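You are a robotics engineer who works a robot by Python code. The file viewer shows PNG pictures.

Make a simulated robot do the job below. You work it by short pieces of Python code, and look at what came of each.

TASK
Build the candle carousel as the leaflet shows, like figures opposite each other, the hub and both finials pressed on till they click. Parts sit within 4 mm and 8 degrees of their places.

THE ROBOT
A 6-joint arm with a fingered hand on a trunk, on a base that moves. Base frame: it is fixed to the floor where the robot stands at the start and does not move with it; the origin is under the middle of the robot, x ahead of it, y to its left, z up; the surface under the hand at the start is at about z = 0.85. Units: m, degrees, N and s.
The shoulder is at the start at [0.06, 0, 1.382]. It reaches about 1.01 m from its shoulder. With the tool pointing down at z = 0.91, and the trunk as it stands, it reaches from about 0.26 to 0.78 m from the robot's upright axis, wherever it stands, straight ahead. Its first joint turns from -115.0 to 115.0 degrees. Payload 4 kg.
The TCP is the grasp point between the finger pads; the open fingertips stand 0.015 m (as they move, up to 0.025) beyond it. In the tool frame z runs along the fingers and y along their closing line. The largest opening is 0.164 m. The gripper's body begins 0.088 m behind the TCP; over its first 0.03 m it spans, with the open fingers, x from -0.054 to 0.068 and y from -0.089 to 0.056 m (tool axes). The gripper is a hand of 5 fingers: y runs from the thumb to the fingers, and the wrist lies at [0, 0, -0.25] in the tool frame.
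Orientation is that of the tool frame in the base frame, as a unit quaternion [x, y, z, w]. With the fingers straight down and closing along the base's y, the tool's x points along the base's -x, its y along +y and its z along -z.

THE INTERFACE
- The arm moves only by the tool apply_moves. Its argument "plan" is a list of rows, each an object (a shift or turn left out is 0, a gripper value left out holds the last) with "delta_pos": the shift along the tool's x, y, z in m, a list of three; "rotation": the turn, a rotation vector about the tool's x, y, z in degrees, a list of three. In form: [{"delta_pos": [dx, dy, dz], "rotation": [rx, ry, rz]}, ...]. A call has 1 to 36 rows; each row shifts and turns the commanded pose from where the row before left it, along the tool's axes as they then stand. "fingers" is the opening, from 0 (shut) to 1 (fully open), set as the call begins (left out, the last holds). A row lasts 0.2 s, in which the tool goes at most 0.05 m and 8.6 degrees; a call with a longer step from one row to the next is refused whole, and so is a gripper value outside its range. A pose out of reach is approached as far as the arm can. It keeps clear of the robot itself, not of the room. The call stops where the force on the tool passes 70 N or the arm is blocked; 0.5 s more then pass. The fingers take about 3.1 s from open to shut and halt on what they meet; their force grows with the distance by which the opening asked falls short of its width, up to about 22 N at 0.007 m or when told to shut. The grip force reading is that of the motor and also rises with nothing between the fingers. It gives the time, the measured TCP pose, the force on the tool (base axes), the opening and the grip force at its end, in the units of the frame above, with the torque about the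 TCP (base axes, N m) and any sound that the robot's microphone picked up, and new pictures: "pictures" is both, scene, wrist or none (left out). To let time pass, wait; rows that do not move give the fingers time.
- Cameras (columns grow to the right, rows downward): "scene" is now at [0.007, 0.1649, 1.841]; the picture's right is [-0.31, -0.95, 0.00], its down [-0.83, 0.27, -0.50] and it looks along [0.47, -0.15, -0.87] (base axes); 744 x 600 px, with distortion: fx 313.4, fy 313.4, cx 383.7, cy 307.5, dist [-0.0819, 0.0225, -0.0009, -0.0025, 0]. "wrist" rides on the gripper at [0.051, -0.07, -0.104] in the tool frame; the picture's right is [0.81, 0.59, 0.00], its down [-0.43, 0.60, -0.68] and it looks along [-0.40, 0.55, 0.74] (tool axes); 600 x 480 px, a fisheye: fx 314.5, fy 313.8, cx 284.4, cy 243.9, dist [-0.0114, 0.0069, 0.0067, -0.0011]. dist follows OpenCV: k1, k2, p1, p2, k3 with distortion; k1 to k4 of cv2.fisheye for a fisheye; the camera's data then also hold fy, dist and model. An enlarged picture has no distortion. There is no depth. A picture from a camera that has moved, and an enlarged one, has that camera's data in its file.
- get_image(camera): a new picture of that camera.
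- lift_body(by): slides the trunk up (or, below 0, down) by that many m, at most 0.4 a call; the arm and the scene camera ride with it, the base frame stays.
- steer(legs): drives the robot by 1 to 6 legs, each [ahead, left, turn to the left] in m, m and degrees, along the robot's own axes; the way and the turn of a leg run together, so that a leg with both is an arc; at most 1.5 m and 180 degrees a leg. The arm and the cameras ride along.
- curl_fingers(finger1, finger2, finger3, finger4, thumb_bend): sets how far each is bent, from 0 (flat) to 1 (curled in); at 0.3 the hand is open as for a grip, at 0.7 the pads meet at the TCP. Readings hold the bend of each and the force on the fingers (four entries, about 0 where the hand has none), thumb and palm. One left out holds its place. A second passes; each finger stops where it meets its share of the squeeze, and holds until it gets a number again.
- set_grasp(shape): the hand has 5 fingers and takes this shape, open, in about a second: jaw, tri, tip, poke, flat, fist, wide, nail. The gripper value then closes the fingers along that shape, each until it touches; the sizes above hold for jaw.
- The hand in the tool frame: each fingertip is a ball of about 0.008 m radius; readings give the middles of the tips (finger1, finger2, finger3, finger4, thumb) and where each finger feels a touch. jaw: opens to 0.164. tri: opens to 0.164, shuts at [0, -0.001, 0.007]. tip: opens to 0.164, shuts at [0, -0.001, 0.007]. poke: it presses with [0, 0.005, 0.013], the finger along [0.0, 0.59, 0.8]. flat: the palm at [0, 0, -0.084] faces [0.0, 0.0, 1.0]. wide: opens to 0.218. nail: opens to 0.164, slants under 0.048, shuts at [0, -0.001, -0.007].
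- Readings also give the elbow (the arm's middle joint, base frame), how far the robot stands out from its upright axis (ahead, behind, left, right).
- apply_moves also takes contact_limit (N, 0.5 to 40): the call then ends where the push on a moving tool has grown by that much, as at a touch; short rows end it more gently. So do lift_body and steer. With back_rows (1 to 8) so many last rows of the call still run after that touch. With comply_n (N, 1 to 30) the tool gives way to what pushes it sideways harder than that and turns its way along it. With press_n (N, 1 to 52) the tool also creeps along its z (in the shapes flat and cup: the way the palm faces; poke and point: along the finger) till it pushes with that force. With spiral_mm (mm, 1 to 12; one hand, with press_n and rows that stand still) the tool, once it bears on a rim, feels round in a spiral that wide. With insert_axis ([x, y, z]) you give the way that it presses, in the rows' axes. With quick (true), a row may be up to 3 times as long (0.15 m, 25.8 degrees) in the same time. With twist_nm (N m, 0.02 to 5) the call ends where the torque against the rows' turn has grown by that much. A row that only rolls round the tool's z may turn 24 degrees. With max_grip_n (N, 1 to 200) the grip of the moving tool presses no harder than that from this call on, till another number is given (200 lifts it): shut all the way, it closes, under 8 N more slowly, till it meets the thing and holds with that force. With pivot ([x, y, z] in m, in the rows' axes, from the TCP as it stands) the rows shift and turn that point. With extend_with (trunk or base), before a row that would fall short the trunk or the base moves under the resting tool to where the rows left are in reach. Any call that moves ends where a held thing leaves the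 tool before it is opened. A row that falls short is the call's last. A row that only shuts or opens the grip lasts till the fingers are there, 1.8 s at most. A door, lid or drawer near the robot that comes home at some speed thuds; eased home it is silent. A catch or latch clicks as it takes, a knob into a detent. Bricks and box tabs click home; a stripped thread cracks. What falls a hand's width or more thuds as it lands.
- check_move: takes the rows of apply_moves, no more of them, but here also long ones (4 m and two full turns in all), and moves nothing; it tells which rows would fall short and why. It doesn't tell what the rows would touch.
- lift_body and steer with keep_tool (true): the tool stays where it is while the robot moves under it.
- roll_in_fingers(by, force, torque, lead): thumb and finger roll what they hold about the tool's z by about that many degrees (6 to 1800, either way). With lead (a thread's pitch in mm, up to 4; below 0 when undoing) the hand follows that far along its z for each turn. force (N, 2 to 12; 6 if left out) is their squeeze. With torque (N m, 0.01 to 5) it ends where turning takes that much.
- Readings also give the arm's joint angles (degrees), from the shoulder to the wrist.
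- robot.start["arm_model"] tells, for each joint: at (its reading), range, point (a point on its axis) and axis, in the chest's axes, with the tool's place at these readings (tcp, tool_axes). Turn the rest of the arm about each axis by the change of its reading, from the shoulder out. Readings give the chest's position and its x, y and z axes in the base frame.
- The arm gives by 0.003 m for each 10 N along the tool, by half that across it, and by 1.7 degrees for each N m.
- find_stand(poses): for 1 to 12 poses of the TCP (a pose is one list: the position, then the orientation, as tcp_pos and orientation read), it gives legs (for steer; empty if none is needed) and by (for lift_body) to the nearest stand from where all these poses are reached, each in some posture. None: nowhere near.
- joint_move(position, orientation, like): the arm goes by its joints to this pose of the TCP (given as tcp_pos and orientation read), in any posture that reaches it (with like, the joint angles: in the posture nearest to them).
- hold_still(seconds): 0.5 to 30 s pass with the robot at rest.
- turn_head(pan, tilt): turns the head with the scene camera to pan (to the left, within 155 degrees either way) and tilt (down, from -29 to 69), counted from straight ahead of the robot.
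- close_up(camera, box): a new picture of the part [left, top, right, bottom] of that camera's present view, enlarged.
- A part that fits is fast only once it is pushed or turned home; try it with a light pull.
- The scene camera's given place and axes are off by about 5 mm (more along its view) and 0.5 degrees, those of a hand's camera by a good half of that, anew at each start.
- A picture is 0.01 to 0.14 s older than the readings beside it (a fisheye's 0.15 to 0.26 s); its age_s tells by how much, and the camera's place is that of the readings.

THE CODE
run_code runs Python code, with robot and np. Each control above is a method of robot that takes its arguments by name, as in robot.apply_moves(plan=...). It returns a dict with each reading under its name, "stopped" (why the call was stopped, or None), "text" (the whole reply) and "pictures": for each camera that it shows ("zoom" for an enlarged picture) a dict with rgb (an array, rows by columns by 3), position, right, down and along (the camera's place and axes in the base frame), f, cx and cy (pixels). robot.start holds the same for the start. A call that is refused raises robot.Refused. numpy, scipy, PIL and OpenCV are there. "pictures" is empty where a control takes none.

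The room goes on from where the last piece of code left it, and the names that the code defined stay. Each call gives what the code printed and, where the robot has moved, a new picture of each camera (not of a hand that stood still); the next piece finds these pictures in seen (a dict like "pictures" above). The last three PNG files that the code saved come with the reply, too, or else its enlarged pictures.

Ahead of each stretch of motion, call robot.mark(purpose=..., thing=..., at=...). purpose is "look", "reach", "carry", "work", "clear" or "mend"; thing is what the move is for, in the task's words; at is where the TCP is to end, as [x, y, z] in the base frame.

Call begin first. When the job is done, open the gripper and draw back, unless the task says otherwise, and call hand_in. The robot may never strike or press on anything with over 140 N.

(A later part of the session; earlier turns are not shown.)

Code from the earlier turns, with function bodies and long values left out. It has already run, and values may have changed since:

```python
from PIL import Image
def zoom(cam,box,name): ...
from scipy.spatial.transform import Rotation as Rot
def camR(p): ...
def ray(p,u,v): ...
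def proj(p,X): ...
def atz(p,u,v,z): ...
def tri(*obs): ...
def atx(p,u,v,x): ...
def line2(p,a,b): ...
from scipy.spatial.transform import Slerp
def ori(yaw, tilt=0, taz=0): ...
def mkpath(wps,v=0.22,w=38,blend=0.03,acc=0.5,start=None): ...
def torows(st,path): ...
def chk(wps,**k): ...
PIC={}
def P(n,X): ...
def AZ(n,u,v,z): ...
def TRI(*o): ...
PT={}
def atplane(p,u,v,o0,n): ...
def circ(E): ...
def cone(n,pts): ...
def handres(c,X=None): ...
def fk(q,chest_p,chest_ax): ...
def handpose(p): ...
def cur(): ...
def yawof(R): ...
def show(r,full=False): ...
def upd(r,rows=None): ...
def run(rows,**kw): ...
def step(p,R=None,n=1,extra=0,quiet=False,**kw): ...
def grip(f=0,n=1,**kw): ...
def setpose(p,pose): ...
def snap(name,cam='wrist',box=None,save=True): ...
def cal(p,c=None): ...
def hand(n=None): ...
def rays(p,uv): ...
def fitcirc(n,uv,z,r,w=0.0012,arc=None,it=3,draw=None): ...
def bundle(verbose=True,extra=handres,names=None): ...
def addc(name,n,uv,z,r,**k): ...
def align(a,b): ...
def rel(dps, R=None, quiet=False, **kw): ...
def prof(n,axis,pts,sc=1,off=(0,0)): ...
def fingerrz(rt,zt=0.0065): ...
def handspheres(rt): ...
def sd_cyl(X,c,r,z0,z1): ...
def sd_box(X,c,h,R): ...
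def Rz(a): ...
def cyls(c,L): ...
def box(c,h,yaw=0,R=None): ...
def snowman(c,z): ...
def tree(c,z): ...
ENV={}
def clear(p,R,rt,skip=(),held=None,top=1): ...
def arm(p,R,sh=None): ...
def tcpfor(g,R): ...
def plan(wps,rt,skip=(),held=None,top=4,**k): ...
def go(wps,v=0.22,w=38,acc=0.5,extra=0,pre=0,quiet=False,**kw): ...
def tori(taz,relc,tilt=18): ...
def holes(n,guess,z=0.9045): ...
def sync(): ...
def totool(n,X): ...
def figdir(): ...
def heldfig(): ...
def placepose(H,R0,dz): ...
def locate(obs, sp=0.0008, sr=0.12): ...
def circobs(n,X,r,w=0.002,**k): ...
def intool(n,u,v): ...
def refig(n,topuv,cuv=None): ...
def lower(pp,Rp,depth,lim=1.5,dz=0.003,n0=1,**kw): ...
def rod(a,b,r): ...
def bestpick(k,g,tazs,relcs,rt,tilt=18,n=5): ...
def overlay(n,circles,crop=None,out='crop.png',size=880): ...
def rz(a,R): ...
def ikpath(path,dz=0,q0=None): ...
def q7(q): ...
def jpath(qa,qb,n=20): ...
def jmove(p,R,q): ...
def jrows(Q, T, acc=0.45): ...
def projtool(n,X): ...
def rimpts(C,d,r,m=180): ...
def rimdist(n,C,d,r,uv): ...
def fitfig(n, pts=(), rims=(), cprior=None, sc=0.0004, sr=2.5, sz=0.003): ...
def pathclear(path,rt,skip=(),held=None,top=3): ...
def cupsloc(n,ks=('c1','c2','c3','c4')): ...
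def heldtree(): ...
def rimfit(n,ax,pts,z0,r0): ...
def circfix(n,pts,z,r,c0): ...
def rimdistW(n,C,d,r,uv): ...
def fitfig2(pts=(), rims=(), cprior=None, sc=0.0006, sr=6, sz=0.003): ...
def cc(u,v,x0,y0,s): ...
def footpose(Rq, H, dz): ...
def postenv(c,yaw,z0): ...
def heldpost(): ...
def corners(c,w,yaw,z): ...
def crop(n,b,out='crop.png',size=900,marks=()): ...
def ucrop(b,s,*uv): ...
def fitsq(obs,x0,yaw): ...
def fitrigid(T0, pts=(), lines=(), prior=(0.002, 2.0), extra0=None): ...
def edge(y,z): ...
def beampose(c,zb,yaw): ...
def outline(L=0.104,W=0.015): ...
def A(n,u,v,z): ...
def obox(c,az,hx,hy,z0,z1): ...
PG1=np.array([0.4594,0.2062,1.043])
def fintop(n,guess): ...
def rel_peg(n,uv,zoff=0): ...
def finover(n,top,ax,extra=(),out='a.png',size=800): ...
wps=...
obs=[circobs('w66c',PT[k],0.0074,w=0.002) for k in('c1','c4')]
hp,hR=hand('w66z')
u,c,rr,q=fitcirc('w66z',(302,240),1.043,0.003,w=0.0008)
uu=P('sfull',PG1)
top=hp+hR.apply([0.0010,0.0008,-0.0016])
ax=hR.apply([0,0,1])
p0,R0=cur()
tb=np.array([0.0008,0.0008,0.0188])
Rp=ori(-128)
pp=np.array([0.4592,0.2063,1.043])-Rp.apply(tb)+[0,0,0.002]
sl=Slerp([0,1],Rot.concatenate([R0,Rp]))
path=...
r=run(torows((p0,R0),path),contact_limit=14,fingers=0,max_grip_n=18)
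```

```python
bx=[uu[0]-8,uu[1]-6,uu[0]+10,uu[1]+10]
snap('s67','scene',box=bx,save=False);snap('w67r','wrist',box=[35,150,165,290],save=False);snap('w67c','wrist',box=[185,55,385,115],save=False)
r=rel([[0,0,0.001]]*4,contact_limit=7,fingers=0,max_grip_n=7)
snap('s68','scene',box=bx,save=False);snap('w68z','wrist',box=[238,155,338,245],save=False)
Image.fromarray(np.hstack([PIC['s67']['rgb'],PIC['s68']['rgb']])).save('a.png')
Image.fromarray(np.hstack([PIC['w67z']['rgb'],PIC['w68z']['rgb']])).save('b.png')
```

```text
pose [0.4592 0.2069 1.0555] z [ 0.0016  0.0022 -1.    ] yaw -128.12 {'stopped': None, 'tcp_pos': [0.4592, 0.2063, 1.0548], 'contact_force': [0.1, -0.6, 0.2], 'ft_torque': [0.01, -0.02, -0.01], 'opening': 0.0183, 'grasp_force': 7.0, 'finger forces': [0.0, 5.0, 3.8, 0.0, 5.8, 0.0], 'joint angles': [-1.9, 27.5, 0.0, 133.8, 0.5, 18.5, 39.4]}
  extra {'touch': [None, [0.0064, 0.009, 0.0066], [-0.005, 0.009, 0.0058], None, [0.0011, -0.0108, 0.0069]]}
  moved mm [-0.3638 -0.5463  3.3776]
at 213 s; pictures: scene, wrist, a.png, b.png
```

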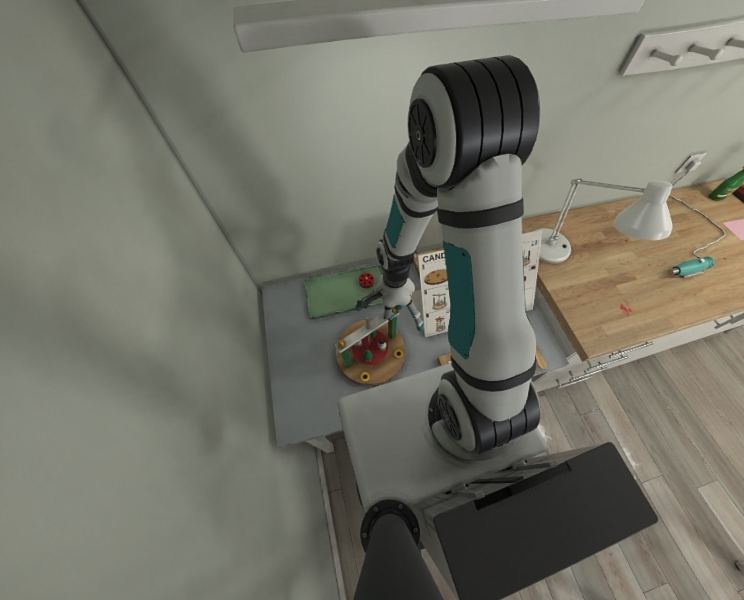

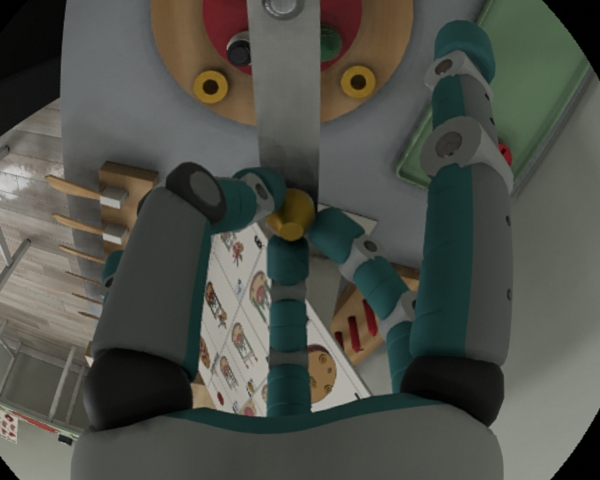

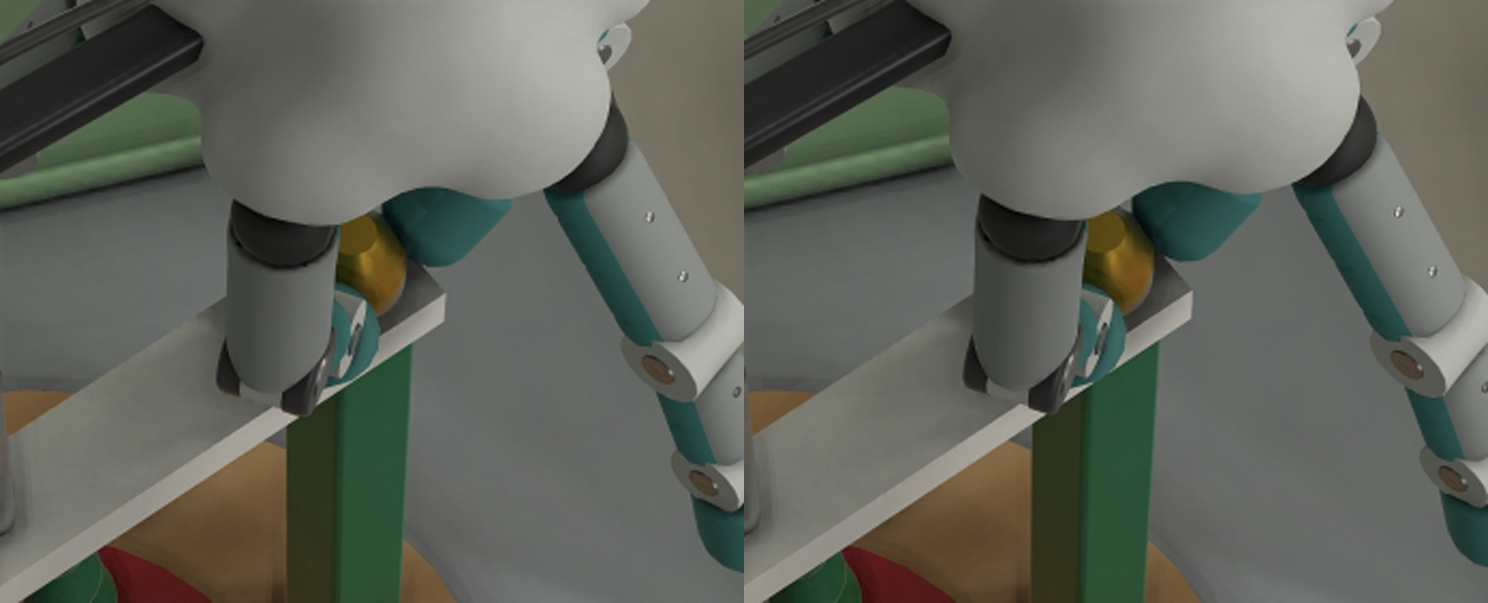

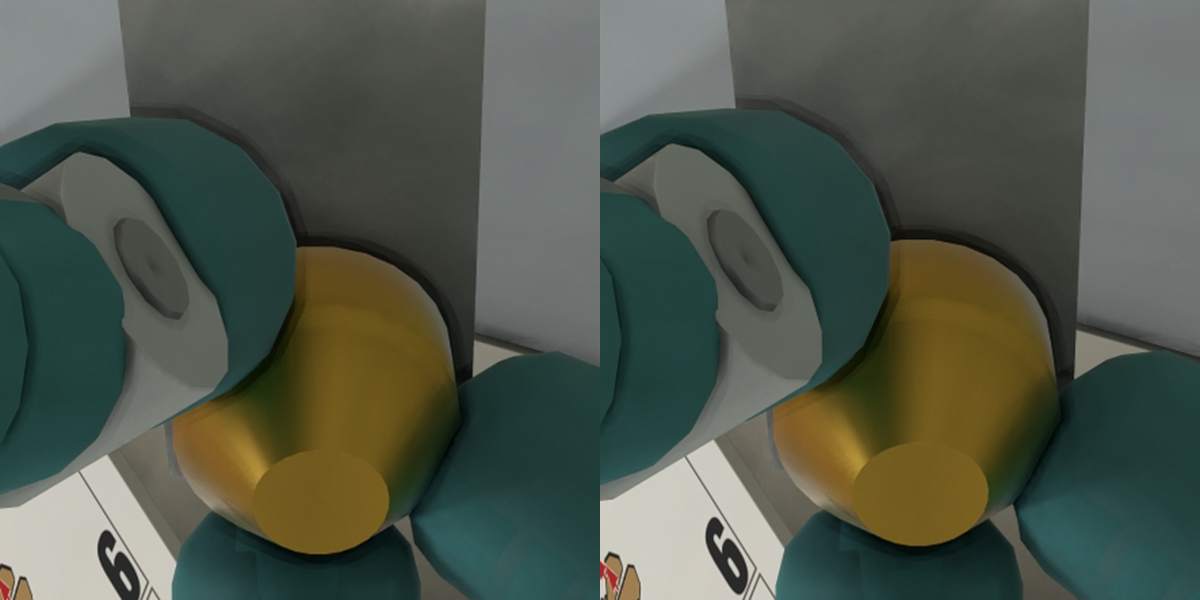

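```python
robot.mark(purpose='clear',thing='finial',at=[0.459,0.207,1.12])
r=rel([[0,0,-0.0012],[0,0,-0.0010]],fingers=0,max_grip_n=4)
r=grip(0.22)
ENV['finB']=cyls((0.4594,0.2063),[(0.0115,1.032,1.054)])
S=handspheres(0.023)
cupo={'c1':(18,),'c2':(18,),'c3':(198,),'c4':(198,)}
for k in('c1','c2','c3','c4'):
    for tilt in(0,6,10,14):
        L=[]
        for taz in (np.arange(-40,81,15)+(0 if k in('c1','c2') else 180)) if tilt else [0]:
            for yaw in range(-260,100,6):
                R=ori(yaw,tilt,taz);g=np.r_[PT[k][:2],0.915];p=tcpfor(g,R)
                c=clear(p,R,S,top=2);L.append((c[0][0],int(taz),yaw,c[0][1],c[0][2]))
        print(k,tilt,sorted(L)[::-1][:5])
```

```text
pose [0.459  0.2069 1.0534] z [ 0.0017  0.0017 -1.    ] yaw -128.12 {'stopped': None, 'tcp_pos': [0.4577, 0.2068, 1.0524], 'contact_force': [0.2, -0.2, -0.4], 'ft_torque': [-0.02, 0.0, 0.0], 'opening': 0.0172, 'grasp_force': 4.7, 'finger forces': [0.1, 3.3, 2.1, 0.0, 3.7, 0.0], 'joint angles': [-1.9, 27.7, 0.0, 133.9, 0.5, 18.2, 39.4]}
  extra {'touch': [None, [0.007, 0.01, 0.0075], [-0.0055, 0.0093, 0.0077], None, [0.0011, -0.0104, 0.0085]]}
  moved mm [-0.2303  0.004  -2.1036]
pose [0.4591 0.2065 1.0533] z [ 0.0016  0.0014 -1.    ] yaw -128.14 {'stopped': None, 'tcp_pos': [0.4591, 0.2054, 1.0538], 'contact_force': [-0.4, 0.5, -0.9], 'ft_torque': [0.03, 0.03, 0.02], 'opening': 0.0369, 'grasp_force': 0.0, 'finger forces': [0.0, 0.1, 0.0, 0.1, 0.1, 0.0], 'joint angles': [-1.8, 27.9, 0.0, 133.7, 0.6, 18.2, 39.2]}
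  extra {'mean force': [0.06, -0.05, -0.24]}
  tips [[0.1127, -0.0371, -0.011], [0.0143, 0.0206, 0.007], [-0.0163, 0.0205, 0.0063], [-0.1117, -0.036, -0.0086], [-0.0003, -0.0263, 0.0055]]
c1 0 [(-4.4, 0, 64, 'beam', 5), (-4.4, 0, 46, 'beam', 5), (-4.4, 0, -152, 'beam', 5), (-4.4, 0, -170, 'beam', 5), (-4.4, 0, -224, 'beam', 5)]
c1 6 [(7.2, 20, 64, 'beam', 5), (7.2, 20, -152, 'beam', 5), (7.2, 20, -224, 'beam', 5), (6.9, 20, 58, 'beam', 5), (6.9, 20, -158, 'beam', 5)]
c1 10 [(9.8, -10, 58, 'figB', 1), (9.8, -10, -158, 'figB', 3), (9.8, -10, -230, 'figB', 2), (9.5, -25, 58, 'beam', 5), (9.5, -25, -158, 'beam', 5)]
c1 14 [(10.6, -10, 58, 'figB', 1), (10.6, -10, -158, 'figB', 3), (10.6, -10, -230, 'figB', 2), (10.0, 5, 64, 'post1', 1), (10.0, 5, -224, 'post1', 2)]
c2 0 [(-3.7, 0, 82, 'beam', 5), (-3.7, 0, 64, 'beam', 5), (-3.7, 0, -116, 'beam', 5), (-3.7, 0, -134, 'beam', 5), (-3.7, 0, -152, 'beam', 5)]
c2 6 [(7.9, 20, 82, 'beam', 5), (7.9, 20, -134, 'beam', 5), (7.9, 20, -206, 'beam', 5), (7.6, 20, 76, 'beam', 5), (7.6, 20, -140, 'beam', 5)]
c2 10 [(11.3, 35, 82, 'figA', 1), (11.3, 35, -134, 'figA', 3), (11.3, 35, -206, 'figA', 2), (10.8, 20, 82, 'figA', 1), (10.8, 20, -134, 'figA', 3)]
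c2 14 [(11.8, 35, 82, 'figA', 1), (11.8, 35, -134, 'figA', 3), (11.8, 35, -206, 'figA', 2), (11.1, 50, 82, 'post2', 1), (11.1, 50, -134, 'post2', 3)]
c3 0 [(-4.1, 0, 28, 'beam', 5), (-4.1, 0, 10, 'beam', 5), (-4.1, 0, -44, 'beam', 5), (-4.1, 0, -62, 'beam', 5), (-4.1, 0, -116, 'beam', 5)]
c3 6 [(7.5, 200, 28, 'beam', 5), (7.5, 200, -44, 'beam', 5), (7.5, 200, -116, 'beam', 5), (7.2, 200, 22, 'beam', 5), (7.2, 200, -50, 'beam', 5)]
c3 10 [(10.7, 185, -44, 'post2', 2), (10.7, 185, -116, 'post2', 1), (10.2, 200, -44, 'figD', 3), (10.2, 200, -116, 'figD', 2), (9.8, 185, 28, 'figD', 4)]
c3 14 [(11.8, 185, -44, 'figD', 3), (11.8, 185, -116, 'figD', 2), (10.8, 200, -44, 'platform', 3), (10.8, 200, -116, 'platform', 2), (10.8, 185, 28, 'figD', 4)]
c4 0 [(-3.9, 0, 46, 'beam', 5), (-3.9, 0, 28, 'beam', 5), (-3.9, 0, -26, 'beam', 5), (-3.9, 0, -44, 'beam', 5), (-3.9, 0, -98, 'beam', 5)]
c4 6 [(7.7, 200, 46, 'beam', 5), (7.7, 200, -26, 'beam', 5), (7.7, 200, -98, 'beam', 5), (7.3, 185, 46, 'figC', 3), (7.3, 185, -26, 'figC', 2)]
c4 10 [(9.4, 230, 46, 'figC', 3), (9.4, 230, -26, 'figC', 2), (9.4, 230, -98, 'figC', 1), (9.1, 200, 40, 'post1', 3), (9.1, 200, -32, 'post1', 2)]
c4 14 [(10.2, 230, 46, 'figC', 3), (10.2, 230, -26, 'figC', 2), (10.2, 230, -98, 'figC', 1), (9.8, 200, 40, 'platform', 2), (9.8, 200, -32, 'platform', 1)]
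at 216 s; pictures: scene, wrist
```

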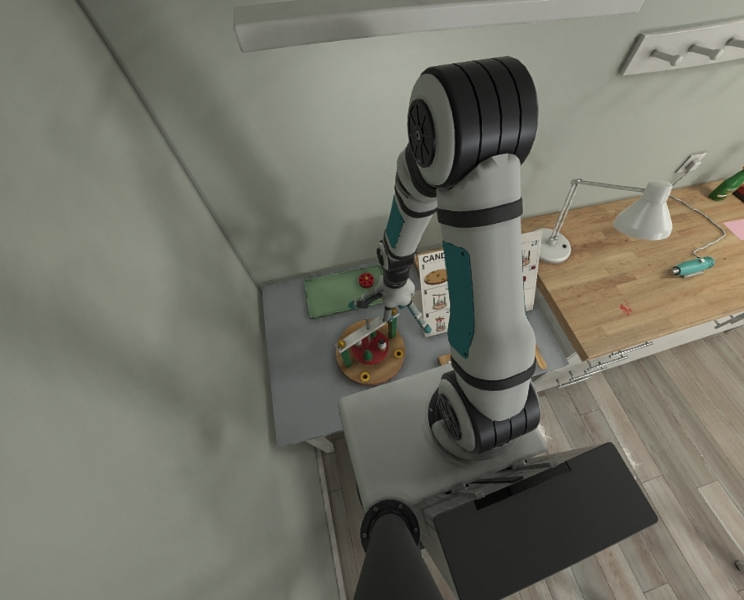

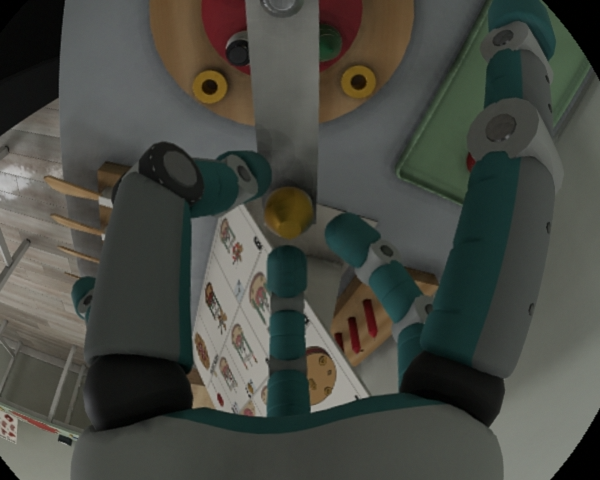

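```python
CAND={k:np.r_[PT[k][:2],0.921] for k in('cand1','cand2','cand3','cand4')}
PLACE={'c1':(-158,10,-5),'c2':(-134,10,35),'c3':(-116,10,195),'c4':(-98,10,205)}
S=handspheres(0.022)
done=[]
for cd,cup in(('cand4','c1'),('cand3','c2'),('cand2','c3'),('cand1','c4')):
    done.append(cd);y,t,a=PLACE[cup]
    R=ori(y,t,a);p=tcpfor(np.r_[PT[cup][:2],0.921],R)
    print(cup,clear(p,R,S,top=3),np.round(arm(p,R)[:3],3))
    for d in range(-150,31,12):
        R=ori(y+d,t,a+d);p=tcpfor(CAND[cd],R);c=[clear(p+[0,0,dz],R,S,skip=done,top=1)[0] for dz in(0,0.05,0.1)]
        if min(c)[0]>5:print('   ',cd,'yaw',y+d,'taz',a+d,min(c),np.round(arm(p,R)[:3],3))
```

```text
c1 [(10.2, 'figB', 3), (12.4, 'post1', 3), (12.6, 'beam', 3)] [ 0.511 32.243 -5.927]
    cand4 yaw -188 taz -35 (9.7, 'cand3', 1) [ 0.688 58.728 23.484]
c2 [(12.1, 'figA', 3), (12.8, 'post2', 3), (13.2, 'beam', 3)] [  0.508  31.897 -26.131]
    cand3 yaw -188 taz -19 (9.8, 'cand2', 1) [ 0.706 62.472 26.396]
    cand3 yaw -176 taz -7 (5.8, 'cand2', 2) [ 0.704 61.658 25.624]
c3 [(12.3, 'post2', 1), (12.7, 'figD', 1), (13.1, 'beam', 1)] [  0.321  17.085 -31.012]
    cand2 yaw -266 taz 45 (8.2, 'cand1', 0) [ 0.697 54.254 27.173]
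    cand2 yaw -254 taz 57 (5.2, 'leafback', 2) [ 0.688 50.682 27.006]
c4 [(9.6, 'figC', 1), (13.4, 'post1', 1), (13.5, 'beam', 1)] [ 0.328 15.562  1.677]
at 216 s; pictures: none, as the robot has not moved
```

```python
p0,R0=cur()
go([(p0+[0,0,0.055],R0,0.15)],acc=0.35)
r=upd(robot.set_grasp(shape='jaw'));show(r)
Rk=ori(-188,12,-35);pk=tcpfor(CAND['cand4'],Rk)
wps=[(np.r_[0.56,0.235,1.125],ori(-145)),(np.r_[0.675,0.19,1.08],ori(-172,6,-35)),(np.r_[0.675,0.04,1.02],ori(-188,12,-35)),(pk+[0,0,0.07],Rk),(pk+[0,0,0.045],Rk,0.1)]
for rt in(0.09,0.06,0.022):plan(wps,rt,top=5)
```

```text
pose [0.4585 0.2067 1.1078] z [ 0.0026  0.0025 -1.    ] yaw -128.15 {'stopped': None, 'tcp_pos': [0.458, 0.2062, 1.1078], 'contact_force': [0.2, 0.3, -0.1], 'ft_torque': [-0.01, 0.0, -0.01], 'opening': 0.0369, 'grasp_force': 0.0, 'finger forces': [0.1, 0.1, 0.1, 0.0, 0.0, 0.0], 'joint angles': [-1.8, 18.6, 0.0, 135.1, 0.4, 26.1, 39.5]}
  err mm [-0.5877  0.1902 -0.4755] deg [ 0.0605 -0.0611 -0.0123]
pose [0.458  0.2068 1.107 ] z [ 0.0017  0.0011 -1.    ] yaw -128.16 {'stopped': None, 'tcp_pos': [0.458, 0.2062, 1.1074], 'contact_force': [0.1, 0.3, 0.6], 'ft_torque': [0.02, 0.02, -0.02], 'opening': 0.1554, 'grasp_force': 0.0, 'finger forces': [0.1, 0.0, 0.0, 0.0, 0.1, 0.0], 'joint angles': [-1.9, 18.7, 0.0, 135.1, 0.4, 26.1, 39.5]}
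clearance [(-29.3, 'leafback', 3, 15), (5.6, 'shaft', 4, 2), (29.8, 'leaflet', 2, 5), (33.8, 'wall', 6, 12), (36.7, 'cand2', 1, 16)]
16 rows; every row is in reach
clearance [(-10.8, 'leafback', 3, 15), (19.0, 'cand3', 1, 16), (21.0, 'shaft', 4, 2), (33.8, 'wall', 6, 12), (34.0, 'leaflet', 3, 10)]
16 rows; every row is in reach
clearance [(11.2, 'leafback', 3, 15), (14.9, 'cand4', 1, 16), (21.9, 'cand3', 1, 16), (33.8, 'wall', 6, 12), (38.4, 'finB', 1, 0)]
16 rows; every row is in reach
at 218 s; pictures: scene, wrist
```

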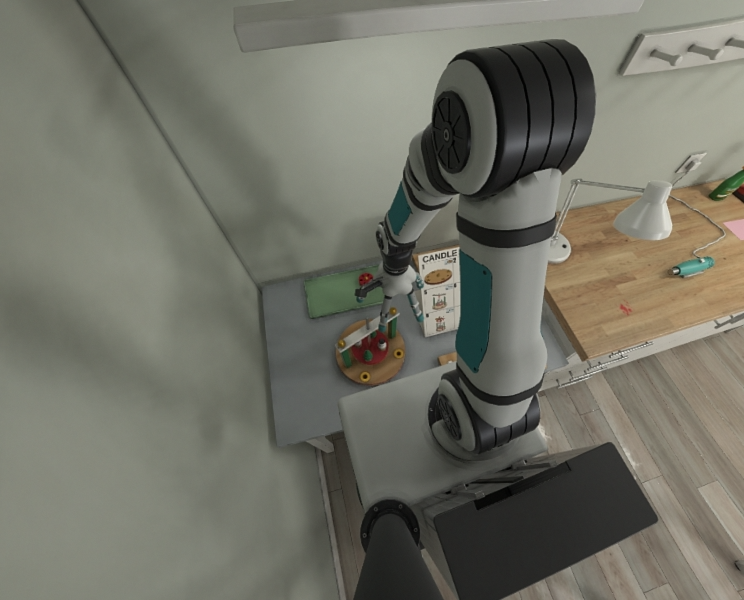

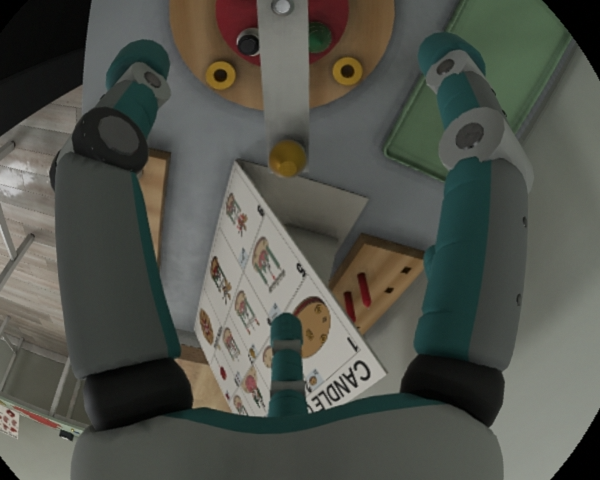

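```python
def tclear(wps,rt0,rt1,skip=(),held=None,spd=0.022,**k):
    st,path=mkpath(wps,**k);best={}
    for i,(p,R) in enumerate([st]+path):
        rt=rt0+np.sign(rt1-rt0)*min(abs(rt1-rt0),spd*0.2*i)
        for d,kk,j in clear(p,R,rt,skip,held,top=5):
            if kk not in best or d<best[kk][0]:best[kk]=(d,kk,j,i)
    print(len(path),'rows',sorted(best.values())[:5])
wps=[(np.r_[0.48,0.21,1.135],ori(-131),0.15),(np.r_[0.57,0.235,1.13],ori(-148)),(np.r_[0.68,0.19,1.09],ori(-172,6,-35)),(np.r_[0.68,0.04,1.03],ori(-188,12,-35),0.18),(pk+[0.004,0,0.075],Rk,0.15),(pk+[0,0,0.045],Rk,0.08)]
tclear(wps,0.09,0.022);plan(wps,0.022)
```

```text
19 rows [(11.2, 'leafback', 3, 19), (14.9, 'cand4', 1, 19), (21.9, 'cand3', 1, 19), (24.8, 'shaft', 4, 3), (27.5, 'wall', 6, 13)]
clearance [(11.2, 'leafback', 3, 19), (14.9, 'cand4', 1, 19), (21.9, 'cand3', 1, 19), (27.5, 'wall', 6, 13)]
19 rows; every row is in reach
at 218 s; pictures: scene, wrist
```

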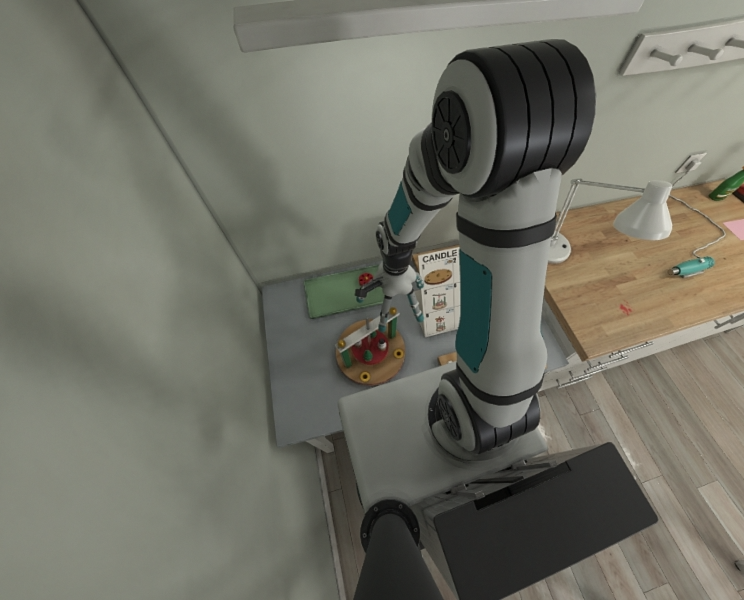

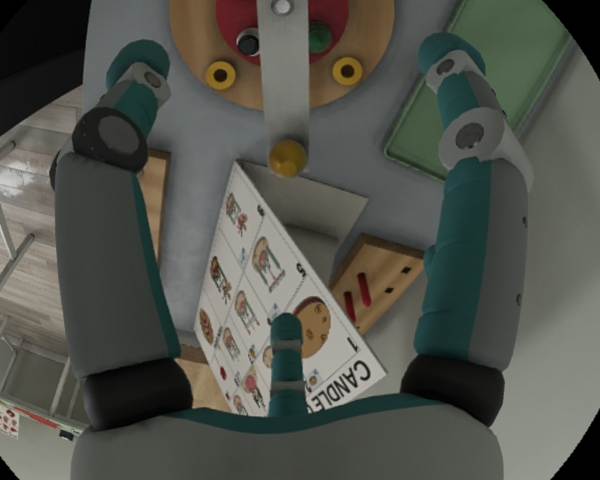

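```python
robot.mark(purpose='reach',thing='candle',at=[float(x) for x in pk])
go(wps,fingers=0.17,max_grip_n=200)
snap('w70','wrist',save=False);snap('w70z','wrist',box=[228,115,348,235])
```

```text
pose [ 0.6636 -0.0404  0.9728] z [-0.1743  0.1168 -0.9777] yaw 172.07 {'stopped': None, 'tcp_pos': [0.6642, -0.0407, 0.9726], 'contact_force': [-0.3, -0.7, -0.9], 'ft_torque': [-0.01, 0.01, -0.02], 'opening': 0.0272, 'grasp_force': 0.1, 'finger forces': [0.1, 0.0, 0.1, 0.1, 0.0, 0.1], 'joint angles': [23.1, 69.6, 0.0, 63.8, 2.6, 58.4, 73.0]}
  err mm [2.3587 1.2291 0.4015] deg [-0.1298  0.2252  0.0905]
at 223 s; pictures: scene, wrist, w70z.png
```

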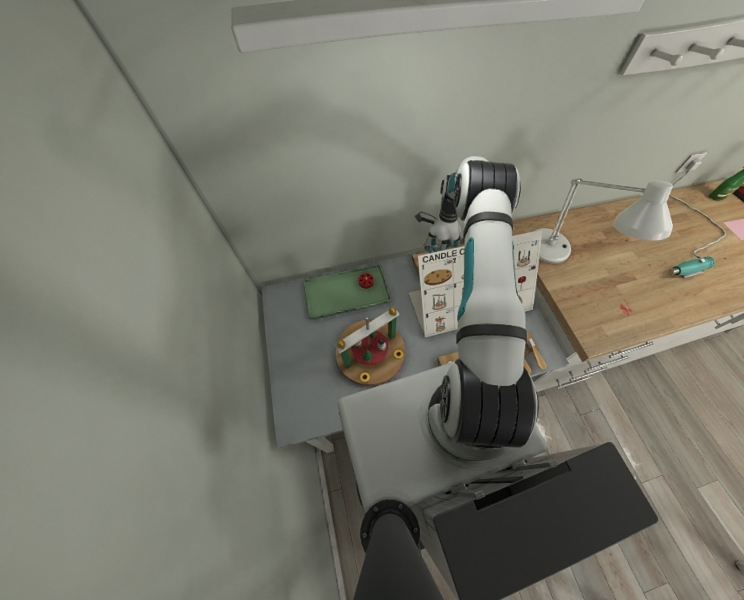

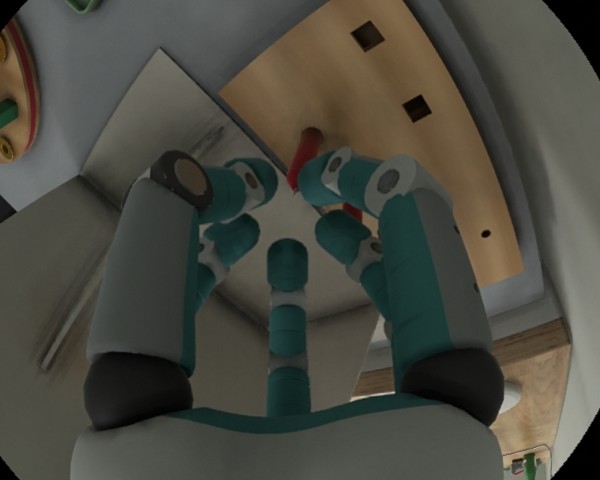

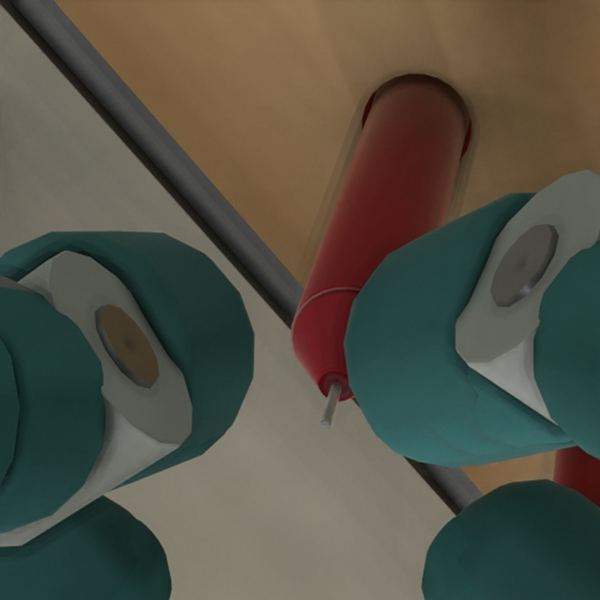

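```python
u,c,rr,q=fitcirc('w70z',(416,125),0.8765,0.0074,w=0.0015,arc=(-60,140));print(u,c,rr,q)
print('wick',AZ('w70z',326,423,0.9465),PT['cand4'])
print([(k,np.round(P('w70',PT[k]))) for k in('holeA','holeB','holeC','holeD','postL','postR','tabFL','tabBL')])
locate([('w70z',PT['cand4'],326,423),('w70z',np.r_[PT['cand4'][:2],0.8765],u[0],u[1])],sr=0.05)
X=PT['cand4'][:2]
overlay('w70z',[(np.r_[X,z],r_,c_) for z,r_,c_ in[(0.8765,0.0074,(0,255,0)),(0.8765,0.0065,(0,255,255)),(0.93,0.0065,(0,255,255)),(0.939,0.002,(255,255,0))]],out='a.png')
```

```text
[415.9069 127.7241] [ 0.6611 -0.0393  0.8765] 0.007729163012954177 0.94
wick [ 0.6606 -0.0398  0.9465] [ 0.6601 -0.0408  0.9465]
[('holeA', array([519., 219.])), ('holeB', array([530., 267.])), ('holeC', array([471., 288.])), ('holeD', array([452., 256.])), ('postL', array([417., 241.])), ('postR', array([500., 391.])), ('tabFL', array([-107.,   69.])), ('tabBL', array([ -30., -307.]))]
locate ('wrist', 117) [-0.77 -1.24 -0.21] [-0.02  0.02  0.  ] res mm [0.23 0.31]
at 223 s; pictures: a.png
```

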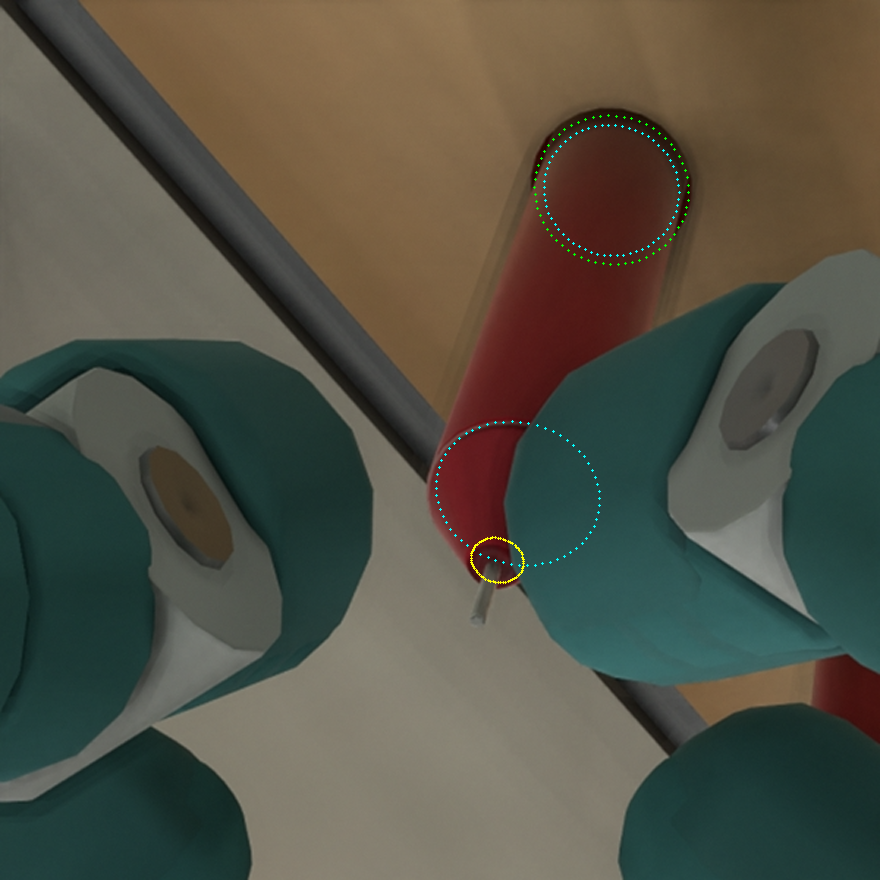

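```python
sync();p0,R0=cur()
go([(pk+[0,0,0.025],Rk,0.1),(pk,Rk,0.08)],acc=0.3)
snap('w71z','wrist',box=[228,135,348,265],save=False)
X=PT['cand4'][:2]
overlay('w71z',[(np.r_[X,z],r_,c_) for z,r_,c_ in[(0.8765,0.0078,(0,255,0)),(0.9305,0.007,(0,255,255)),(0.9465,0.0006,(255,255,0))]],out='a.png',size=700)
```

```text
pose [ 0.6615 -0.0407  0.9271] z [-0.1701  0.1215 -0.9779] yaw 172.09 {'stopped': None, 'tcp_pos': [0.6608, -0.0399, 0.9276], 'contact_force': [1.0, -0.3, 0.0], 'ft_torque': [-0.03, -0.01, -0.04], 'opening': 0.0272, 'grasp_force': 0.2, 'finger forces': [0.1, 0.0, 0.0, 0.0, 0.1, 0.0], 'joint angles': [23.4, 75.3, 0.0, 60.1, 3.2, 56.3, 72.3]}
  err mm [ 0.2198  0.9448 -0.2476] deg [ 0.148  -0.0203  0.0789]
at 224 s; pictures: scene, wrist, a.png
```

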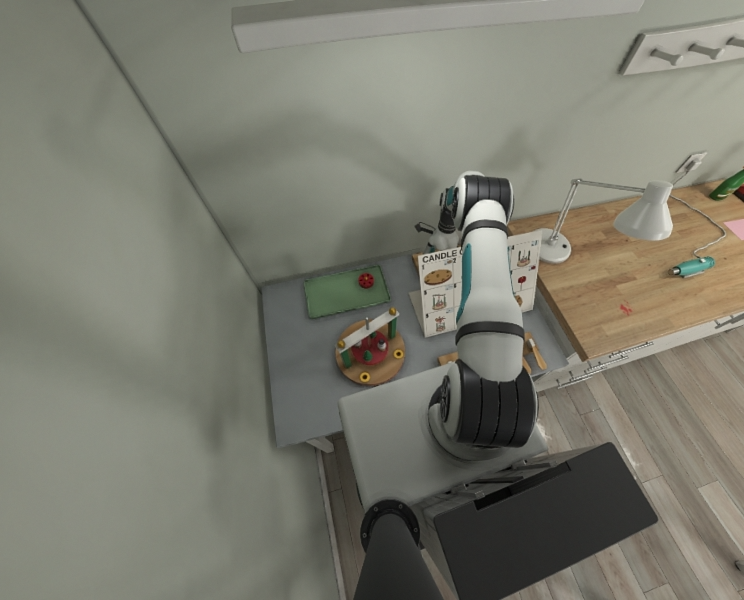

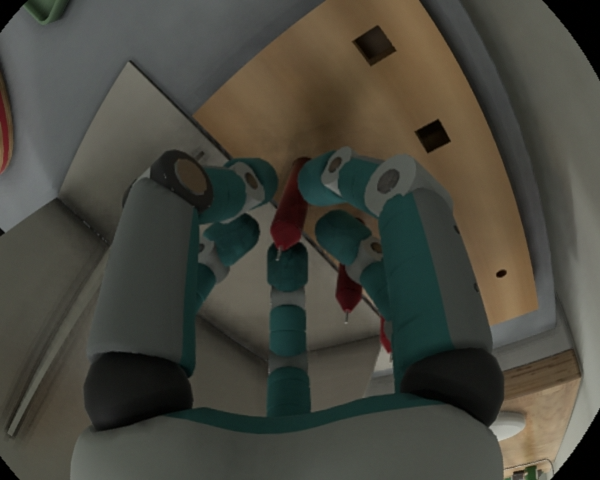

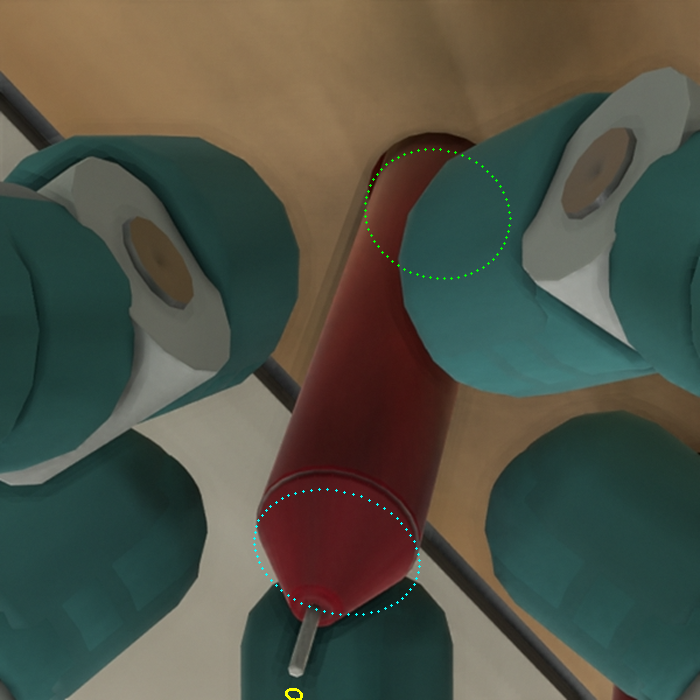

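```python
s=700/600
def U(u,v,s=s):return ((u+.5)/s-.5,(v+.5)/s-.5)
o=circobs('w71z',np.r_[X,0.9305],0.007,w=0.003,arc=(-30,120))
locate([('w71z',PT['cand4'],*U(297,671)),o],sr=0.05)
sync();print(cur()[0],pk)
r=step(pk,Rk,n=1,fingers=0,max_grip_n=5)
for i in range(2):
    if r['grasp_force']<3.5: r=grip(0)
snap('w72z','wrist',box=[228,135,348,265])
```

```text
w71z [288.9 459.3] [ 0.6616 -0.0395  0.9305] 7.01 0.63
locate ('wrist', 119) [-0.54 -0.63  1.33] [-0.01  0.01  0.  ] res mm [0.16 0.08]
[ 0.6609 -0.0413  0.9285] [ 0.6612 -0.0416  0.9274]
pose [ 0.6615 -0.0411  0.927 ] z [-0.1698  0.1214 -0.978 ] yaw 172.09 {'stopped': None, 'tcp_pos': [0.6616, -0.0403, 0.9265], 'contact_force': [0.4, 0.6, -0.4], 'ft_torque': [0.02, 0.01, 0.01], 'opening': 0.0144, 'grasp_force': 0.1, 'finger forces': [0.0, 0.0, 0.0, 0.0, 0.0, 0.0], 'joint angles': [23.4, 75.4, 0.0, 60.0, 3.2, 56.2, 72.3]}
  err mm [ 0.2667  0.4849 -0.3708]
pose [ 0.6616 -0.0409  0.9267] z [-0.169   0.1219 -0.9781] yaw 172.14 {'stopped': None, 'tcp_pos': [0.6615, -0.0403, 0.9265], 'contact_force': [-0.6, -0.6, 0.2], 'ft_torque': [-0.02, 0.0, 0.0], 'opening': 0.0091, 'grasp_force': 5.3, 'finger forces': [4.8, 5.4, 4.9, 5.9, 4.7, 0.0], 'joint angles': [23.4, 75.4, 0.0, 60.1, 3.2, 56.2, 72.3]}
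  extra {'mean force': [-0.17, -0.15, 0.39], 'touch': [[0.0072, -0.0018, 0.0072], [0.0053, 0.0061, 0.0081], [-0.0037, 0.0053, 0.0067], [-0.0065, -0.0017, 0.0065], [-0.0003, -0.0077, 0.0058]]}
  tips [[0.0137, -0.0042, 0.007], [0.0083, 0.0117, 0.0067], [-0.0077, 0.0102, 0.0073], [-0.0112, -0.0042, 0.0068], [-0.0003, -0.0129, 0.0067]]
at 226 s; pictures: scene, wrist, w72z.png
```

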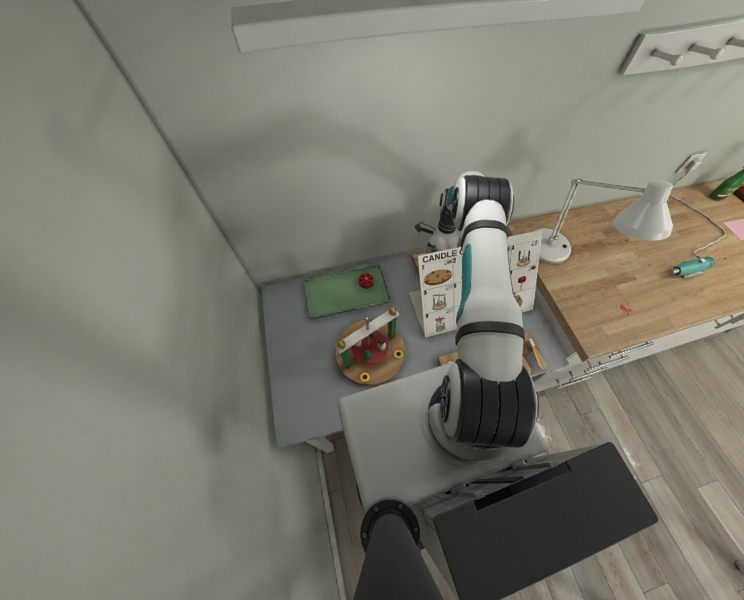

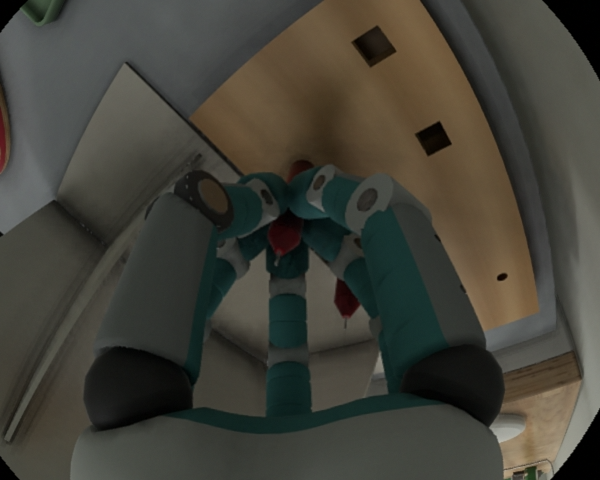

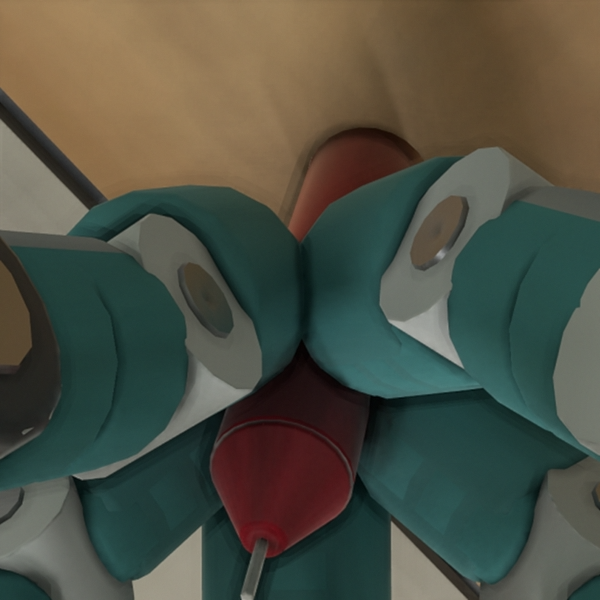

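```python
snap('w72y','wrist',box=[228,140,348,285],save=False)
hp,hR=hand('w72y')
ENV.pop('cand4',None)
def candheld(R_,L=0.06):
    d=R_.inv().apply([0,0,-1.0]);return np.array([[*(np.array([0,0,0.0065])+d*t),0.007,9] for t in np.arange(0,L-0.004,0.008)])
CH=candheld(Rk)
p0,R0=cur()
Rc=ori(-158,12,-5);pc=tcpfor(np.r_[PT['c1'][:2],0.921],Rc)
wps=[(p0+[0,0,0.03],R0,0.07),(p0+[0.006,0.01,0.075],R0,0.14),(np.r_[0.675,0.17,1.01],ori(-172,12,-19)),(np.r_[0.58,0.245,1.0],Rc),(pc+[0.012,0,0.06],Rc,0.14),(pc+[0,0,0.036],Rc,0.08)]
plan(wps,0.0135,held=CH,top=7)
print(clear(pc,Rc,0.0135,top=4),clear(pc,Rc,0.021,top=4))
```

```text
clearance [(-12.7, 'stand', 9, 0), (11.0, 'beam', 3, 18), (11.3, 'table', 9, 0), (11.7, 'cand3', 1, 0), (16.4, 'post1', 3, 18), (18.0, 'leafback', 3, 0), (22.4, 'finB', 5, 18)]
18 rows; every row is in reach
[(14.7, 'figB', 3), (16.4, 'beam', 3), (16.4, 'post1', 3), (18.9, 'finB', 5)] [(10.9, 'figB', 3), (13.1, 'post1', 3), (15.3, 'beam', 3), (17.1, 'platform', 3)]
at 226 s; pictures: scene, wrist, 555_zoom.png
```

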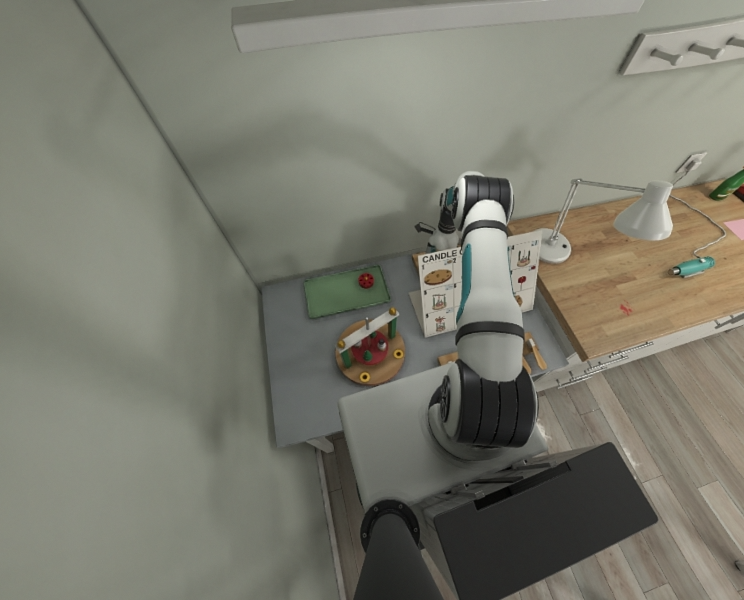

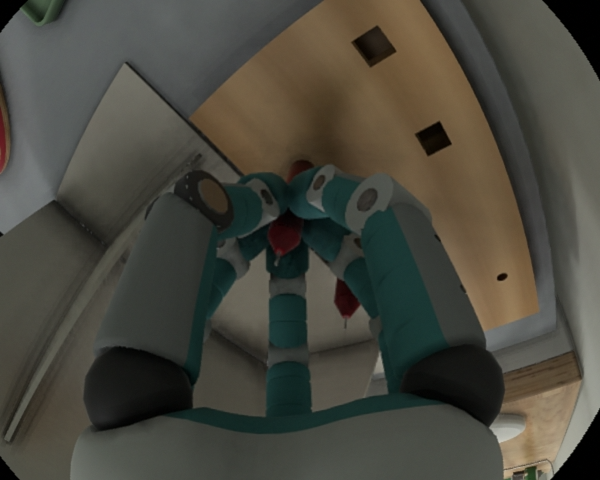

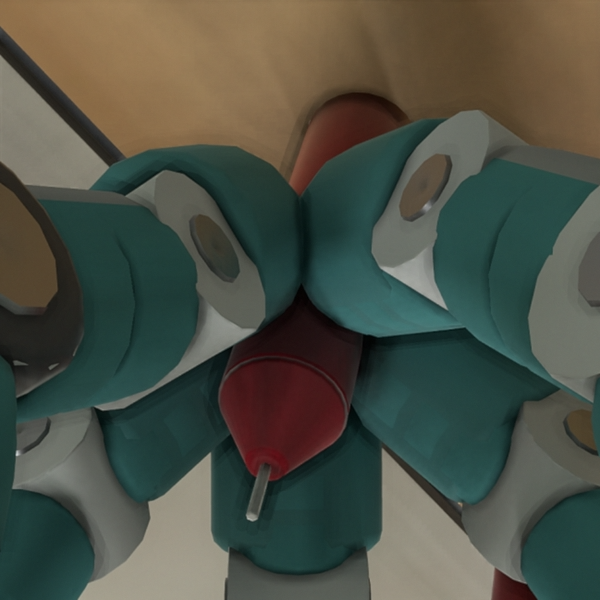

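```python
robot.mark(purpose='carry',thing='candle',at=[float(x) for x in pc])
go(wps)
snap('w73y','wrist',box=[228,100,368,285]);snap('w73','wrist',save=False)
uu=P('sfull',PT['c1']);snap('s73','scene',box=[uu[0]-14,uu[1]-16,uu[0]+16,uu[1]+8])
```

```text
pose [0.5179 0.247  0.9632] z [-0.2077  0.016  -0.9781] yaw -158.25 {'stopped': None, 'tcp_pos': [0.5167, 0.2471, 0.9628], 'contact_force': [0.9, -0.9, -0.2], 'ft_torque': [-0.02, -0.02, -0.03], 'opening': 0.0101, 'grasp_force': 4.9, 'finger forces': [5.3, 4.8, 5.0, 6.0, 4.6, 0.1], 'joint angles': [-5.8, 50.9, 0.0, 108.6, 4.1, 32.3, 70.2]}
  extra {'touch': [[0.0065, -0.0017, 0.0071], [0.0048, 0.0064, 0.0077], [-0.0041, 0.005, 0.0058], [-0.0058, -0.0013, 0.0068], [0.0002, -0.0065, 0.0057]]}
  err mm [ 1.1483  0.0043 -0.2027] deg [-0.1737  0.0397 -0.2295]
at 230 s; pictures: scene, wrist, w73y.png, s73.png
```

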